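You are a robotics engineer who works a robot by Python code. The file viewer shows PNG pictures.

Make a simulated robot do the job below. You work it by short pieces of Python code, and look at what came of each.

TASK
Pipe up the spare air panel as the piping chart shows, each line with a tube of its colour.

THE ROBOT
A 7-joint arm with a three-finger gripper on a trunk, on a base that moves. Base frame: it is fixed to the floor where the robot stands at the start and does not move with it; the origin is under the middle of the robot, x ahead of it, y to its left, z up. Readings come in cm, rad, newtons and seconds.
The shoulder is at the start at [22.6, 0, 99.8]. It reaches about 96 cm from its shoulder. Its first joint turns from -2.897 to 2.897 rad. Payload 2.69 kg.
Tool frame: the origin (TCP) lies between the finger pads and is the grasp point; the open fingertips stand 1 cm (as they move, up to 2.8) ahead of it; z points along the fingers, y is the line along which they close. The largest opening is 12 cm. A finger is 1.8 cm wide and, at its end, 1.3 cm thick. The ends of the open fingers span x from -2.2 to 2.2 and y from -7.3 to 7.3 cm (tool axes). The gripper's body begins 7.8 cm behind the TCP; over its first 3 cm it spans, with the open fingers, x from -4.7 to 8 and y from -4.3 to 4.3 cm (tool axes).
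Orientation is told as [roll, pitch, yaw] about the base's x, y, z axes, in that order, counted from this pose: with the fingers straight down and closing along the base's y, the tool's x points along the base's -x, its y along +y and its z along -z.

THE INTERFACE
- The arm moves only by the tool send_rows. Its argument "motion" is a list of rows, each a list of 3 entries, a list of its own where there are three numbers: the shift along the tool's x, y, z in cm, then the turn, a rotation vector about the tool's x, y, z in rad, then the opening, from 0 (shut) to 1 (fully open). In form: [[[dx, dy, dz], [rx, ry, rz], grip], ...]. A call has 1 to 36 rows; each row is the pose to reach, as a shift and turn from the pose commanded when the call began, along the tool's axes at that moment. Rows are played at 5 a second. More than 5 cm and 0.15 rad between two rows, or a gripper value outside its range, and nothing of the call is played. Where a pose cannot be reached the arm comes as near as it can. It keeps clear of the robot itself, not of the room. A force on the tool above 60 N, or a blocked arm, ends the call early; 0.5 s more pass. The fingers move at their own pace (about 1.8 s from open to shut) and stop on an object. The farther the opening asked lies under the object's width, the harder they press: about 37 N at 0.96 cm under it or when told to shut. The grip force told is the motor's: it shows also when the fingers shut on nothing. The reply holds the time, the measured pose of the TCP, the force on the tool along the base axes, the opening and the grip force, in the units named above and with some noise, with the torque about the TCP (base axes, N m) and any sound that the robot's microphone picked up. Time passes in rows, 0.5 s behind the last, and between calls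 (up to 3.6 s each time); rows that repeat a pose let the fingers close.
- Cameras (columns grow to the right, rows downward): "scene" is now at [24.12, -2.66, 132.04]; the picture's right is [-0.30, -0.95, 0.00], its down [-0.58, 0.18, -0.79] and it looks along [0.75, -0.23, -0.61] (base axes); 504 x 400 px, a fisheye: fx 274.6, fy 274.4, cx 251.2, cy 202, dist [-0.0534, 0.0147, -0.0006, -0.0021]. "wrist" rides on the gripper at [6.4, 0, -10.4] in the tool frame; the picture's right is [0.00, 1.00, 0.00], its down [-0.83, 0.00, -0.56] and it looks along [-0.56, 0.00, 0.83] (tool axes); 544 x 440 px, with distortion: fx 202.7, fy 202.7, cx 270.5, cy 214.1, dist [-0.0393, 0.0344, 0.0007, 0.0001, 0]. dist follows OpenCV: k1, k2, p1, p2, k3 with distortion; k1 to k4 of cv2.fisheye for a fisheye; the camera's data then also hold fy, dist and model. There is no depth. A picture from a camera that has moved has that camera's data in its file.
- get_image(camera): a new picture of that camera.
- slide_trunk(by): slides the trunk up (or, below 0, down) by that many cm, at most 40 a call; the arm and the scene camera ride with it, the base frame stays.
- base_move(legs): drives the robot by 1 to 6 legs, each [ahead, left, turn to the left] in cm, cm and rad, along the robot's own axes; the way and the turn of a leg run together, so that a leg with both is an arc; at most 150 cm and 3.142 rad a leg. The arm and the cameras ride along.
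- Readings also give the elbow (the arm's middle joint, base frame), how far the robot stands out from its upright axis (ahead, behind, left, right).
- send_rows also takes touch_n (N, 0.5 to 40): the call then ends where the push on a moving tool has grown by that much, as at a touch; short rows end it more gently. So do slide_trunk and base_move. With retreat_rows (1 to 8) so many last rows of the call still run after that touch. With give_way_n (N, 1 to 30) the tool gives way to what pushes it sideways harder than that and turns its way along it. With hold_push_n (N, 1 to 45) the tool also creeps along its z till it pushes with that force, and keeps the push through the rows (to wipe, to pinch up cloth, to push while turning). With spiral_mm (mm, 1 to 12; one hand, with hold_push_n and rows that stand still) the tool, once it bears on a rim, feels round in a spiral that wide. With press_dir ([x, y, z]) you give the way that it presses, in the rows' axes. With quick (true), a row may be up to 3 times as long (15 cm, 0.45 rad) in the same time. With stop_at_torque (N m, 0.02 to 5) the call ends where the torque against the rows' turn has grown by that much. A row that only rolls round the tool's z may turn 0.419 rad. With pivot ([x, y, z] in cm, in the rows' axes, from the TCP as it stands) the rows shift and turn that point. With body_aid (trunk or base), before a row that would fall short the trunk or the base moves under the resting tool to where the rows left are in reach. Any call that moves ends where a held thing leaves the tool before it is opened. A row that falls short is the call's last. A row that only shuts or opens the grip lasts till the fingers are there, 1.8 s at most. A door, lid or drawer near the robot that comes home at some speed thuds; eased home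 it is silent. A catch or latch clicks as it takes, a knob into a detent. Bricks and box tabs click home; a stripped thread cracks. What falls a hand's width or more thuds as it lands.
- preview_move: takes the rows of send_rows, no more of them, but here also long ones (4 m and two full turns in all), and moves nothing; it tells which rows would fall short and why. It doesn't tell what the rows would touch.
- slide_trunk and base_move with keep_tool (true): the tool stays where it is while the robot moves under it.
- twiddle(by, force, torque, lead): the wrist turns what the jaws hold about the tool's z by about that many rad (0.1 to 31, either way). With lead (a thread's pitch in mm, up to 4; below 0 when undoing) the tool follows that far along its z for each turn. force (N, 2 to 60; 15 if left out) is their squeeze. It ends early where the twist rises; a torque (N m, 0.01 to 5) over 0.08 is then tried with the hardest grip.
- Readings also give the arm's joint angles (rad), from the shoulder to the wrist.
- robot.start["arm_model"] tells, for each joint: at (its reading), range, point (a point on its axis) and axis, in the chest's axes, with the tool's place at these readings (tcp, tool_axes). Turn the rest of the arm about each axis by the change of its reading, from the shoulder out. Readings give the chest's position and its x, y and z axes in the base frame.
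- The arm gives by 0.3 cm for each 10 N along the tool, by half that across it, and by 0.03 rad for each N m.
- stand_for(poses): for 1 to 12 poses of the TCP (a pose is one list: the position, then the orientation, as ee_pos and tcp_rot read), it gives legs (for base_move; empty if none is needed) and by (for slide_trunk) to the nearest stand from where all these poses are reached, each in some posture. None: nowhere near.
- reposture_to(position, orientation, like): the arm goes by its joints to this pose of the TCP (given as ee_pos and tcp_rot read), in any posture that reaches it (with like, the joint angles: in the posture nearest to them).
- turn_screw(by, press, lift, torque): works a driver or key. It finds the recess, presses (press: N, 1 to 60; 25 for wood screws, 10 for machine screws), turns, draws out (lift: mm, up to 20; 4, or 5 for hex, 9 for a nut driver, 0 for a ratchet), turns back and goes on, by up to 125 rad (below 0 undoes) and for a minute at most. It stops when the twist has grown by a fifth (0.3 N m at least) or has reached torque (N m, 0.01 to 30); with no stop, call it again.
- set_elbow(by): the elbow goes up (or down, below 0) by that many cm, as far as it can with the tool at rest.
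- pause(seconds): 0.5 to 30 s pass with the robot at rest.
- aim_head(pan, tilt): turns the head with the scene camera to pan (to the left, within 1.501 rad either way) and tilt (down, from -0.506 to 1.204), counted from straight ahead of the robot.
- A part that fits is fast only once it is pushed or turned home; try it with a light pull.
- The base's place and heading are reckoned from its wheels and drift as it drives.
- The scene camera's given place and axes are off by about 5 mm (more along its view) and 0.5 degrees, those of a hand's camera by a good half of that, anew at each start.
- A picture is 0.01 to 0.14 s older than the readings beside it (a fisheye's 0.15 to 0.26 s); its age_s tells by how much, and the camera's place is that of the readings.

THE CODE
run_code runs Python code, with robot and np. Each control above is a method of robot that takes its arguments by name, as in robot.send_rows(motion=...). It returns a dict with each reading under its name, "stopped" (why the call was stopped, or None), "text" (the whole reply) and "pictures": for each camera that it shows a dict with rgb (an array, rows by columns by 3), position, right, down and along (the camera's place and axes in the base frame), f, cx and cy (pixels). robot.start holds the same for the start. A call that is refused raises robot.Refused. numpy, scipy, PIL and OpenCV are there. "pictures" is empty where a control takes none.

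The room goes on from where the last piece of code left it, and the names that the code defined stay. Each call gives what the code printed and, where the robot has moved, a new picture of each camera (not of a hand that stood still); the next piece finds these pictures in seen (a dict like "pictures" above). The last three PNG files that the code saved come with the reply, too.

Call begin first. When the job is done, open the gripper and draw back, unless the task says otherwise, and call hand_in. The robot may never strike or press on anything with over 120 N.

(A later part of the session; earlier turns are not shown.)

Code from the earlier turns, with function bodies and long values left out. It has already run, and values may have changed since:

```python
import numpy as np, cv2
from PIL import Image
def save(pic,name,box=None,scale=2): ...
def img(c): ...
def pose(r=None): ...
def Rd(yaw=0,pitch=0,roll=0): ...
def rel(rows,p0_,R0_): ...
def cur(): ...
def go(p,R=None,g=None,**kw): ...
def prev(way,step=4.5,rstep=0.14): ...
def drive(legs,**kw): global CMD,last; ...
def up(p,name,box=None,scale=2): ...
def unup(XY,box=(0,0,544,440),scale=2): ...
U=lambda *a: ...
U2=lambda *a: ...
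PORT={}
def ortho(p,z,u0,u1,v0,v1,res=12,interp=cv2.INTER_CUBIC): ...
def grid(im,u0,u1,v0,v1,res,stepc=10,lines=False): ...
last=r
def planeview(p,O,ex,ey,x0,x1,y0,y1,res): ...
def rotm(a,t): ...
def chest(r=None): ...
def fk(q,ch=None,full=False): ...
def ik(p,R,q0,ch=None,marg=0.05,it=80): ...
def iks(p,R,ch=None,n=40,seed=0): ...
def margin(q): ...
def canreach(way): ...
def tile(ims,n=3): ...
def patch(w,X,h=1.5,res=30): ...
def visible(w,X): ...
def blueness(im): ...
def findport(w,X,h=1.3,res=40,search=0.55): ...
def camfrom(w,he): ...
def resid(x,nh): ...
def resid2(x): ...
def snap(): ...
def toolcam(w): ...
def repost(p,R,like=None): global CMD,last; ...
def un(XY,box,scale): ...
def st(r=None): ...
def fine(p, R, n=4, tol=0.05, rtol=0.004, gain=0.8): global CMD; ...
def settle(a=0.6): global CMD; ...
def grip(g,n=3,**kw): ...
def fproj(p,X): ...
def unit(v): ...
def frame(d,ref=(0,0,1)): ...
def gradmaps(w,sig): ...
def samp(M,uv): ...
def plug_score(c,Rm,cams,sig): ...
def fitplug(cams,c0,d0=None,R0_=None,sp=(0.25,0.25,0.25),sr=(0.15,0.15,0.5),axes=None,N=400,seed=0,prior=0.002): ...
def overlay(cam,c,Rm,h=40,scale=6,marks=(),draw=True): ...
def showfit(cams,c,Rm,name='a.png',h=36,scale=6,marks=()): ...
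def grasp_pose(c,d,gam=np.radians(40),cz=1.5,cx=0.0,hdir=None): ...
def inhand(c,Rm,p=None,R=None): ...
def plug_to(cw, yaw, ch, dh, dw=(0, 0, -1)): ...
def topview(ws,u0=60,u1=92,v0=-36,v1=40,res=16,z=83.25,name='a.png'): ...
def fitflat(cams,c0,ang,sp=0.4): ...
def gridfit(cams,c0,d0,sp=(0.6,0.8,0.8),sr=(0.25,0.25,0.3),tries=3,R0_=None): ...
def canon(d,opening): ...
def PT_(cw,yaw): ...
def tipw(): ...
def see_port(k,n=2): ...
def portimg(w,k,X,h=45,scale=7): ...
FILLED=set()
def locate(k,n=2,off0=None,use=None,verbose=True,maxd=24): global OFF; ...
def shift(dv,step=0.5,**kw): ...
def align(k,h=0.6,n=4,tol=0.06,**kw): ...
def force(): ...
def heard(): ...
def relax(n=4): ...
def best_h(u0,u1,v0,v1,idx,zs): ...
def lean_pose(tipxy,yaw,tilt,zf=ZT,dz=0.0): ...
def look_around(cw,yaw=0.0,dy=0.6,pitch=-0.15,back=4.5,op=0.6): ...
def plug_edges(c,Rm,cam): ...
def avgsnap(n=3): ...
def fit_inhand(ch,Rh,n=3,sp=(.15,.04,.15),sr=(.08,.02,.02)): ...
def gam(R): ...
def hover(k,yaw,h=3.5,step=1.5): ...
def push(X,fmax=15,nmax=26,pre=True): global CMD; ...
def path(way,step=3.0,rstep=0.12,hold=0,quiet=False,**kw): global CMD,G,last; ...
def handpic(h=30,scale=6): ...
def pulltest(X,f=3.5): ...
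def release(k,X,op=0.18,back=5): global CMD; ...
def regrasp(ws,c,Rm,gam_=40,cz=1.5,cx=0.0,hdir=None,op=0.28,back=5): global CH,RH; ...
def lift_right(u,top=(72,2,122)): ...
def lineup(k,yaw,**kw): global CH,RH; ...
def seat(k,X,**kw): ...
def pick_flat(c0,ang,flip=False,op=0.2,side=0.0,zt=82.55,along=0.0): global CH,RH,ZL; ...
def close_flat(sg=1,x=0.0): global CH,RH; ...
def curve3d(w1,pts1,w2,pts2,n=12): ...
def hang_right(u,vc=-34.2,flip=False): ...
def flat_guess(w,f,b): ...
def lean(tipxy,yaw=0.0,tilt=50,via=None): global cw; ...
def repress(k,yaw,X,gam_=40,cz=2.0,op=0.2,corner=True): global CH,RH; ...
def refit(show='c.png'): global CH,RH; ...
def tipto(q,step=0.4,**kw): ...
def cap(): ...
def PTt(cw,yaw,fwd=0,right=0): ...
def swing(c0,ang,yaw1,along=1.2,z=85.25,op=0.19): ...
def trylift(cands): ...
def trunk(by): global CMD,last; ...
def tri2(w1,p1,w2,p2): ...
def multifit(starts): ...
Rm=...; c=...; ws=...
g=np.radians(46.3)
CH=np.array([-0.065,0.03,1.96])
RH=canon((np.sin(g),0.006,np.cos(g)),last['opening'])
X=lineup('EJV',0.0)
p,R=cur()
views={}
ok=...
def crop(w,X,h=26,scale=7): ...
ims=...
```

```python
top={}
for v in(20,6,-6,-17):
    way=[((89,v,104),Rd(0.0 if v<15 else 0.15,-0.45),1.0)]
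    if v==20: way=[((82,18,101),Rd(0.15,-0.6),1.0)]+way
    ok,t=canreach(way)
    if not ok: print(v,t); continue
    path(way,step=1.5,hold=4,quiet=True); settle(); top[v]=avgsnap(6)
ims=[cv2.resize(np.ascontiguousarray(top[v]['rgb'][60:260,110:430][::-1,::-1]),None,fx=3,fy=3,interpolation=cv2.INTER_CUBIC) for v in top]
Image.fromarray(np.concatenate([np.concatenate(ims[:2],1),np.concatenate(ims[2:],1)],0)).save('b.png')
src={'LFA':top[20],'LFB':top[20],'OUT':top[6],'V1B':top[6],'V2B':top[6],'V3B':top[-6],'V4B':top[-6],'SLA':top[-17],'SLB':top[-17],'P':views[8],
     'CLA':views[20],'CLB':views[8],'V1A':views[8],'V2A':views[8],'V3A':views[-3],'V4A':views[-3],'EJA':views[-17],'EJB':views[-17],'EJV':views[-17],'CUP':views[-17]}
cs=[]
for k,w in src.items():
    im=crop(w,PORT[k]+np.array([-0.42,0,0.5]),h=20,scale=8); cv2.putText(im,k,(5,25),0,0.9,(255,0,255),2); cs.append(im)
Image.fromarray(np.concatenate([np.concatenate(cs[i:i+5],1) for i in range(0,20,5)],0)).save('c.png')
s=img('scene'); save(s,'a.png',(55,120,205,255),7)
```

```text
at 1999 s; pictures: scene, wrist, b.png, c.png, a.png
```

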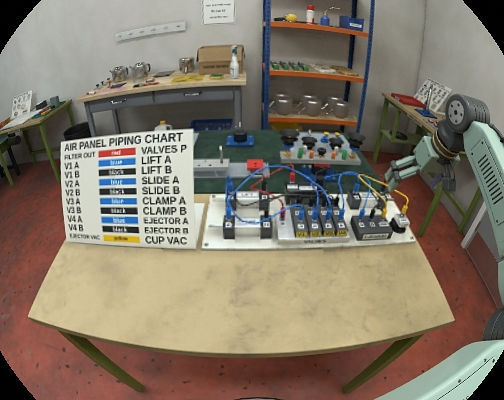

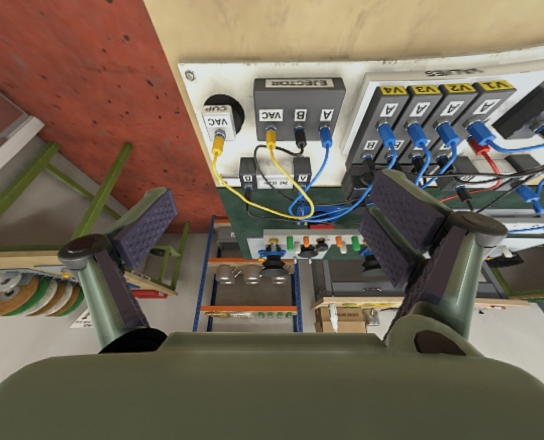

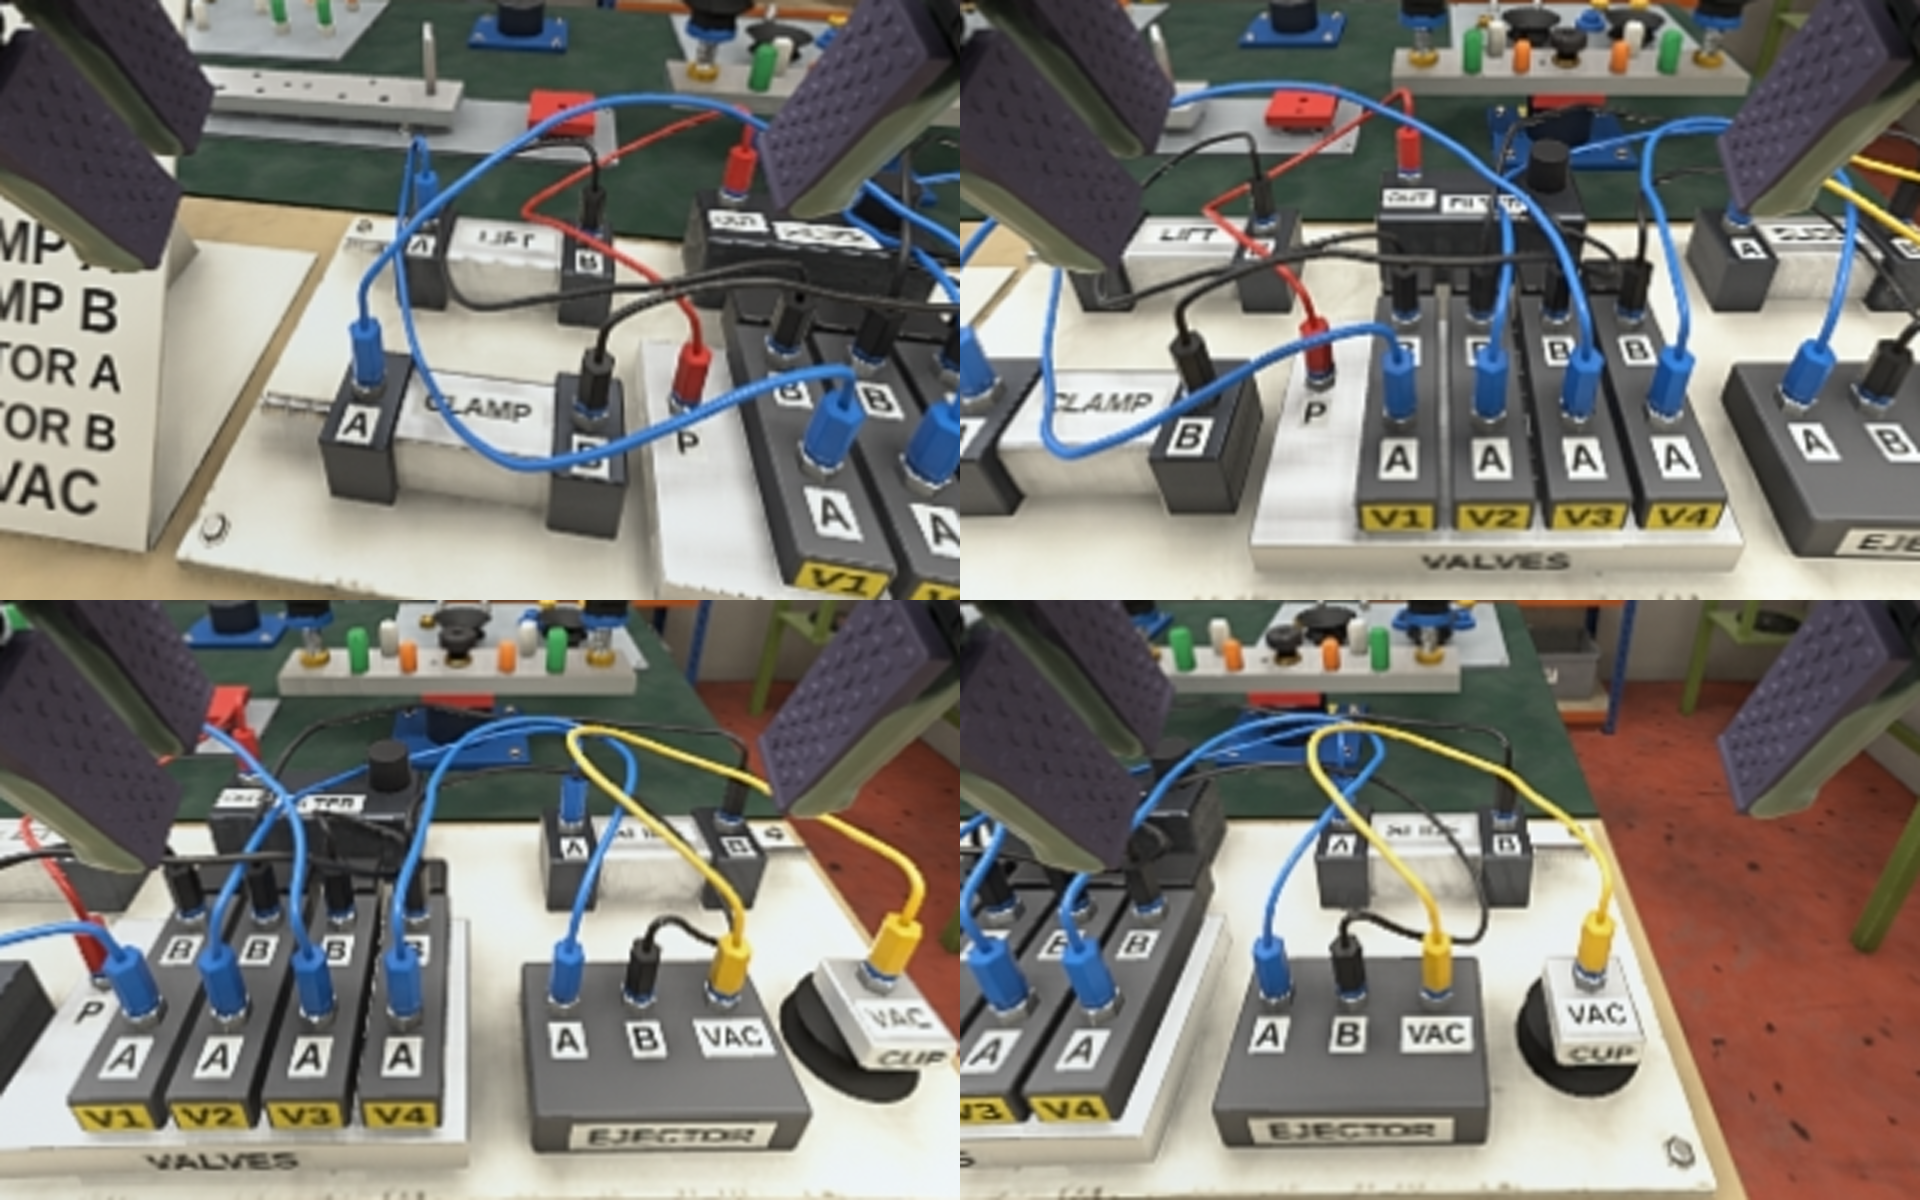

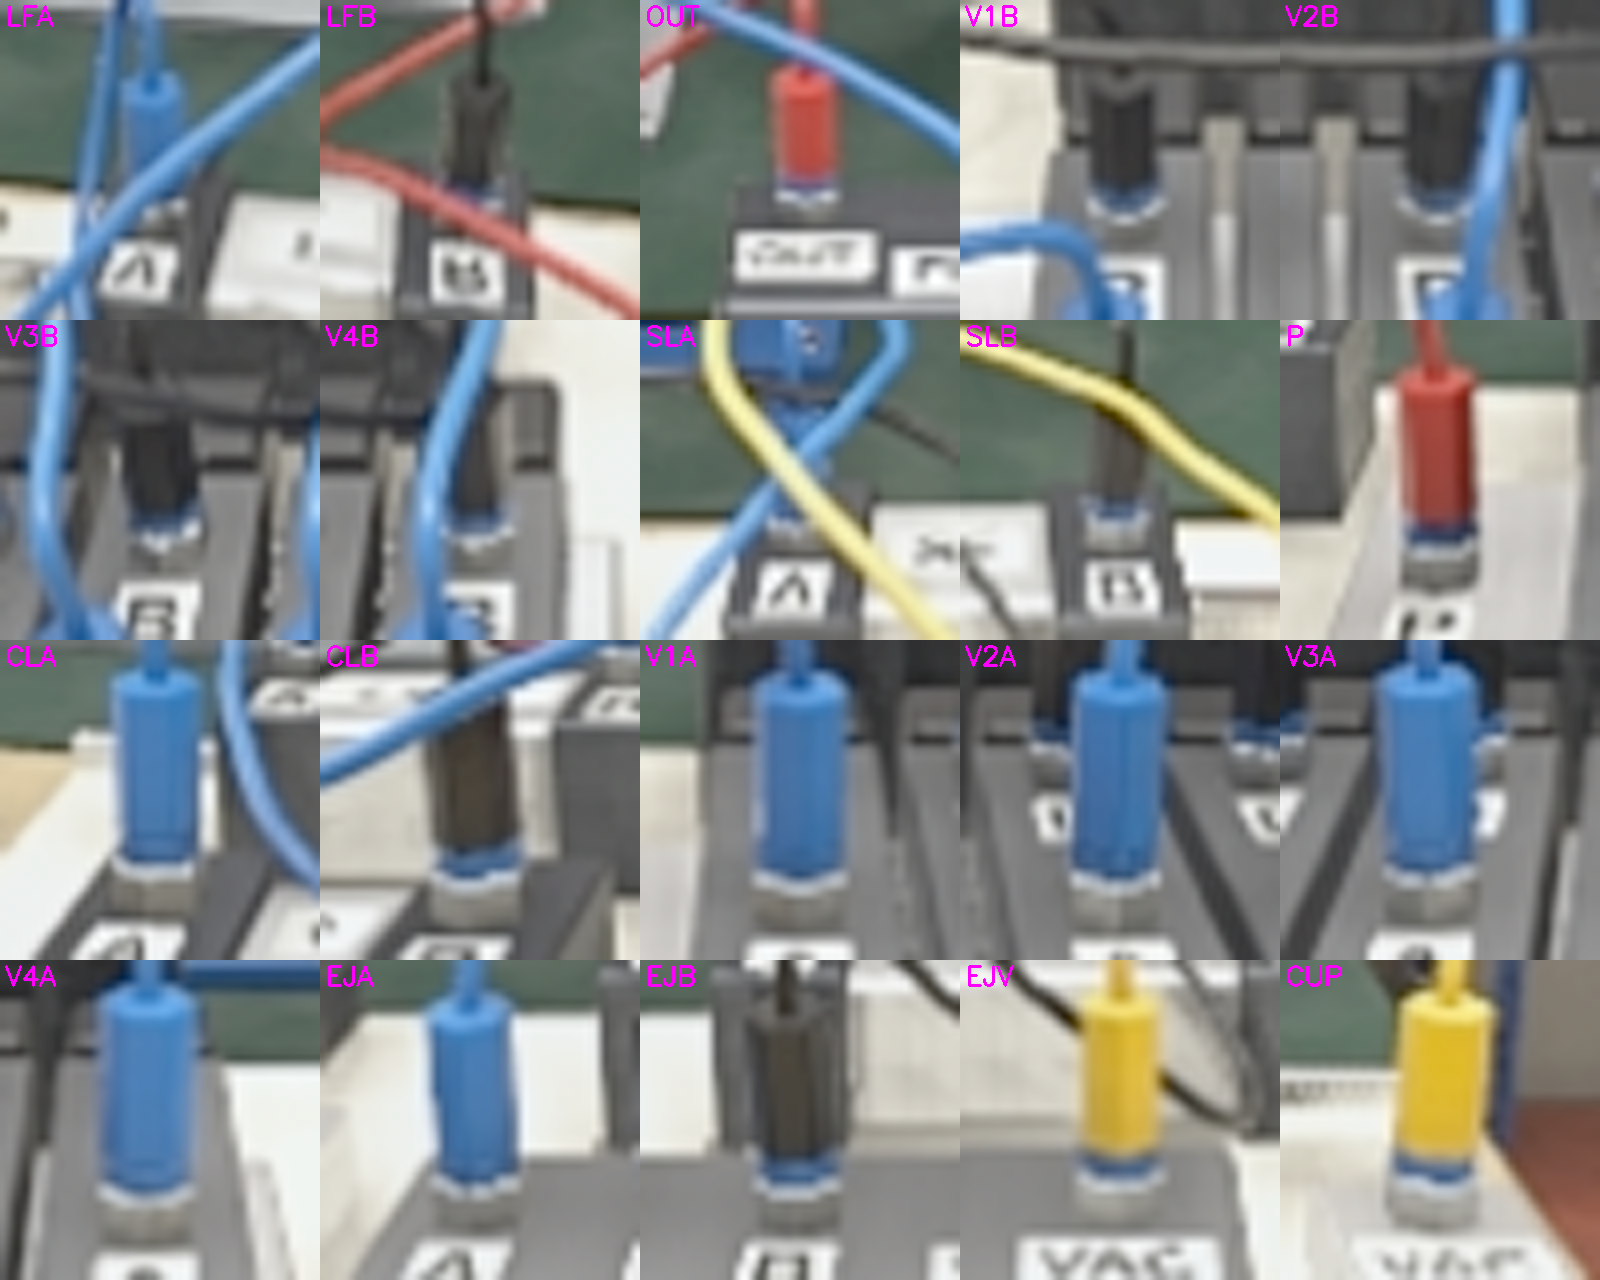

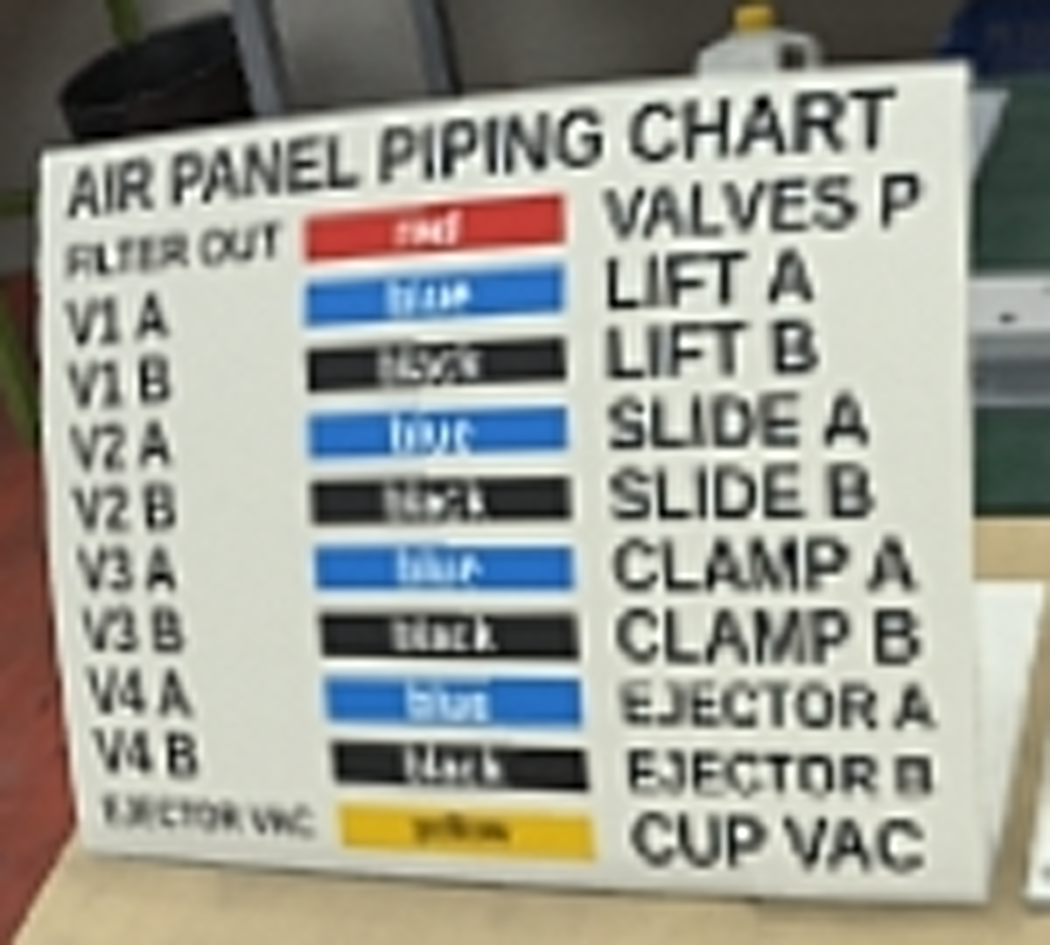

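```python
way=[((70,-16,108),Rd(0,-0.45),1.0)]
ok,t=canreach(way); print(t)
if ok: path(way,step=2,hold=5)
r=robot.pause(seconds=3); print(r['text'][:300])
save(img('scene'),'b.png',(190,140,430,270),6)
```

```text
every row is in reach
t 2002.4 P [ 69.995 -16.051 107.83 ] rpy [-0.001 -0.447  0.005] F [-0.2 -0.2  0.2] open 11.96 gf 0.1 q [ 1.92  1.67 -0.88  1.85  1.88 -1.74  0.06] elb [ 31. -15. 107.]
time: 2005.4
ee_pos: [59.13, -40.75, 107.82]
tcp_rot: [-0.001, -0.447, -0.373]
ft_force: [-0.8, -0.4, -0.7]
mean force: [0.08, -0.16, 0.07]
torque: [0.01, 0.01, 0.01]
opening: 11.96
grasp_force: 0.1
joint angles: [1.918, 1.67, -0.883, 1.848, 1.876, -1.742, 0.059]
elbow: [23.19, -25.22, 107.39]
trunk
at 2005 s; pictures: scene, wrist, b.png
```

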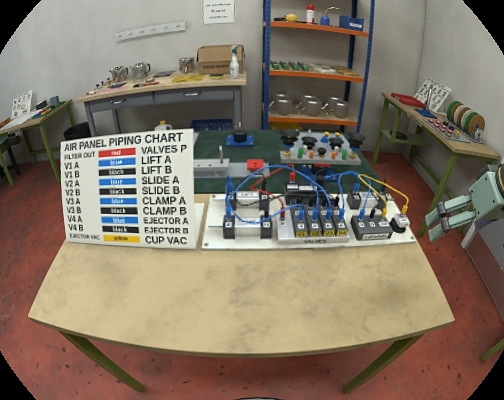

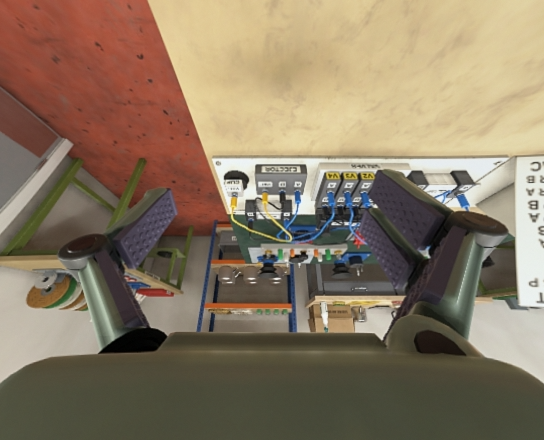

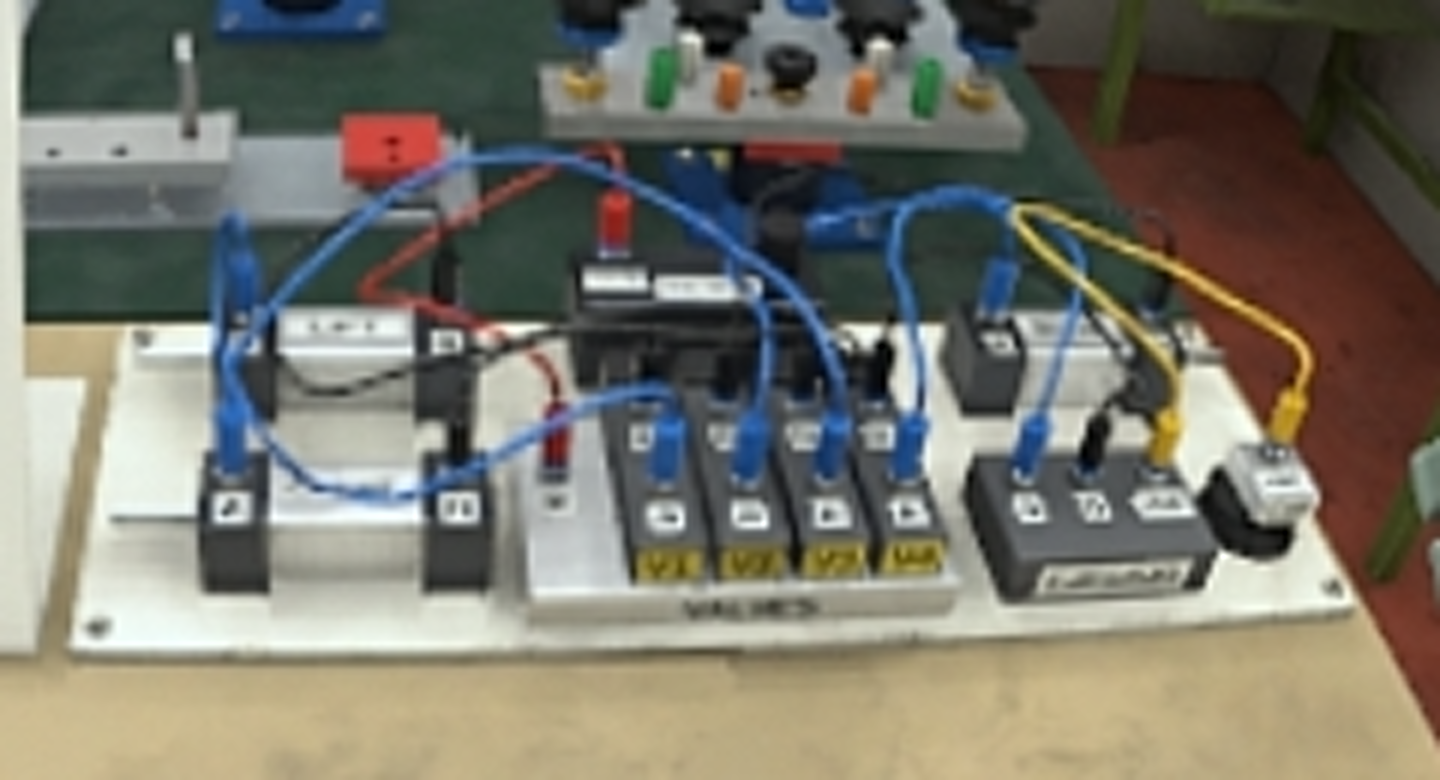

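Request:
hand_in()

```text
Handed in.
```

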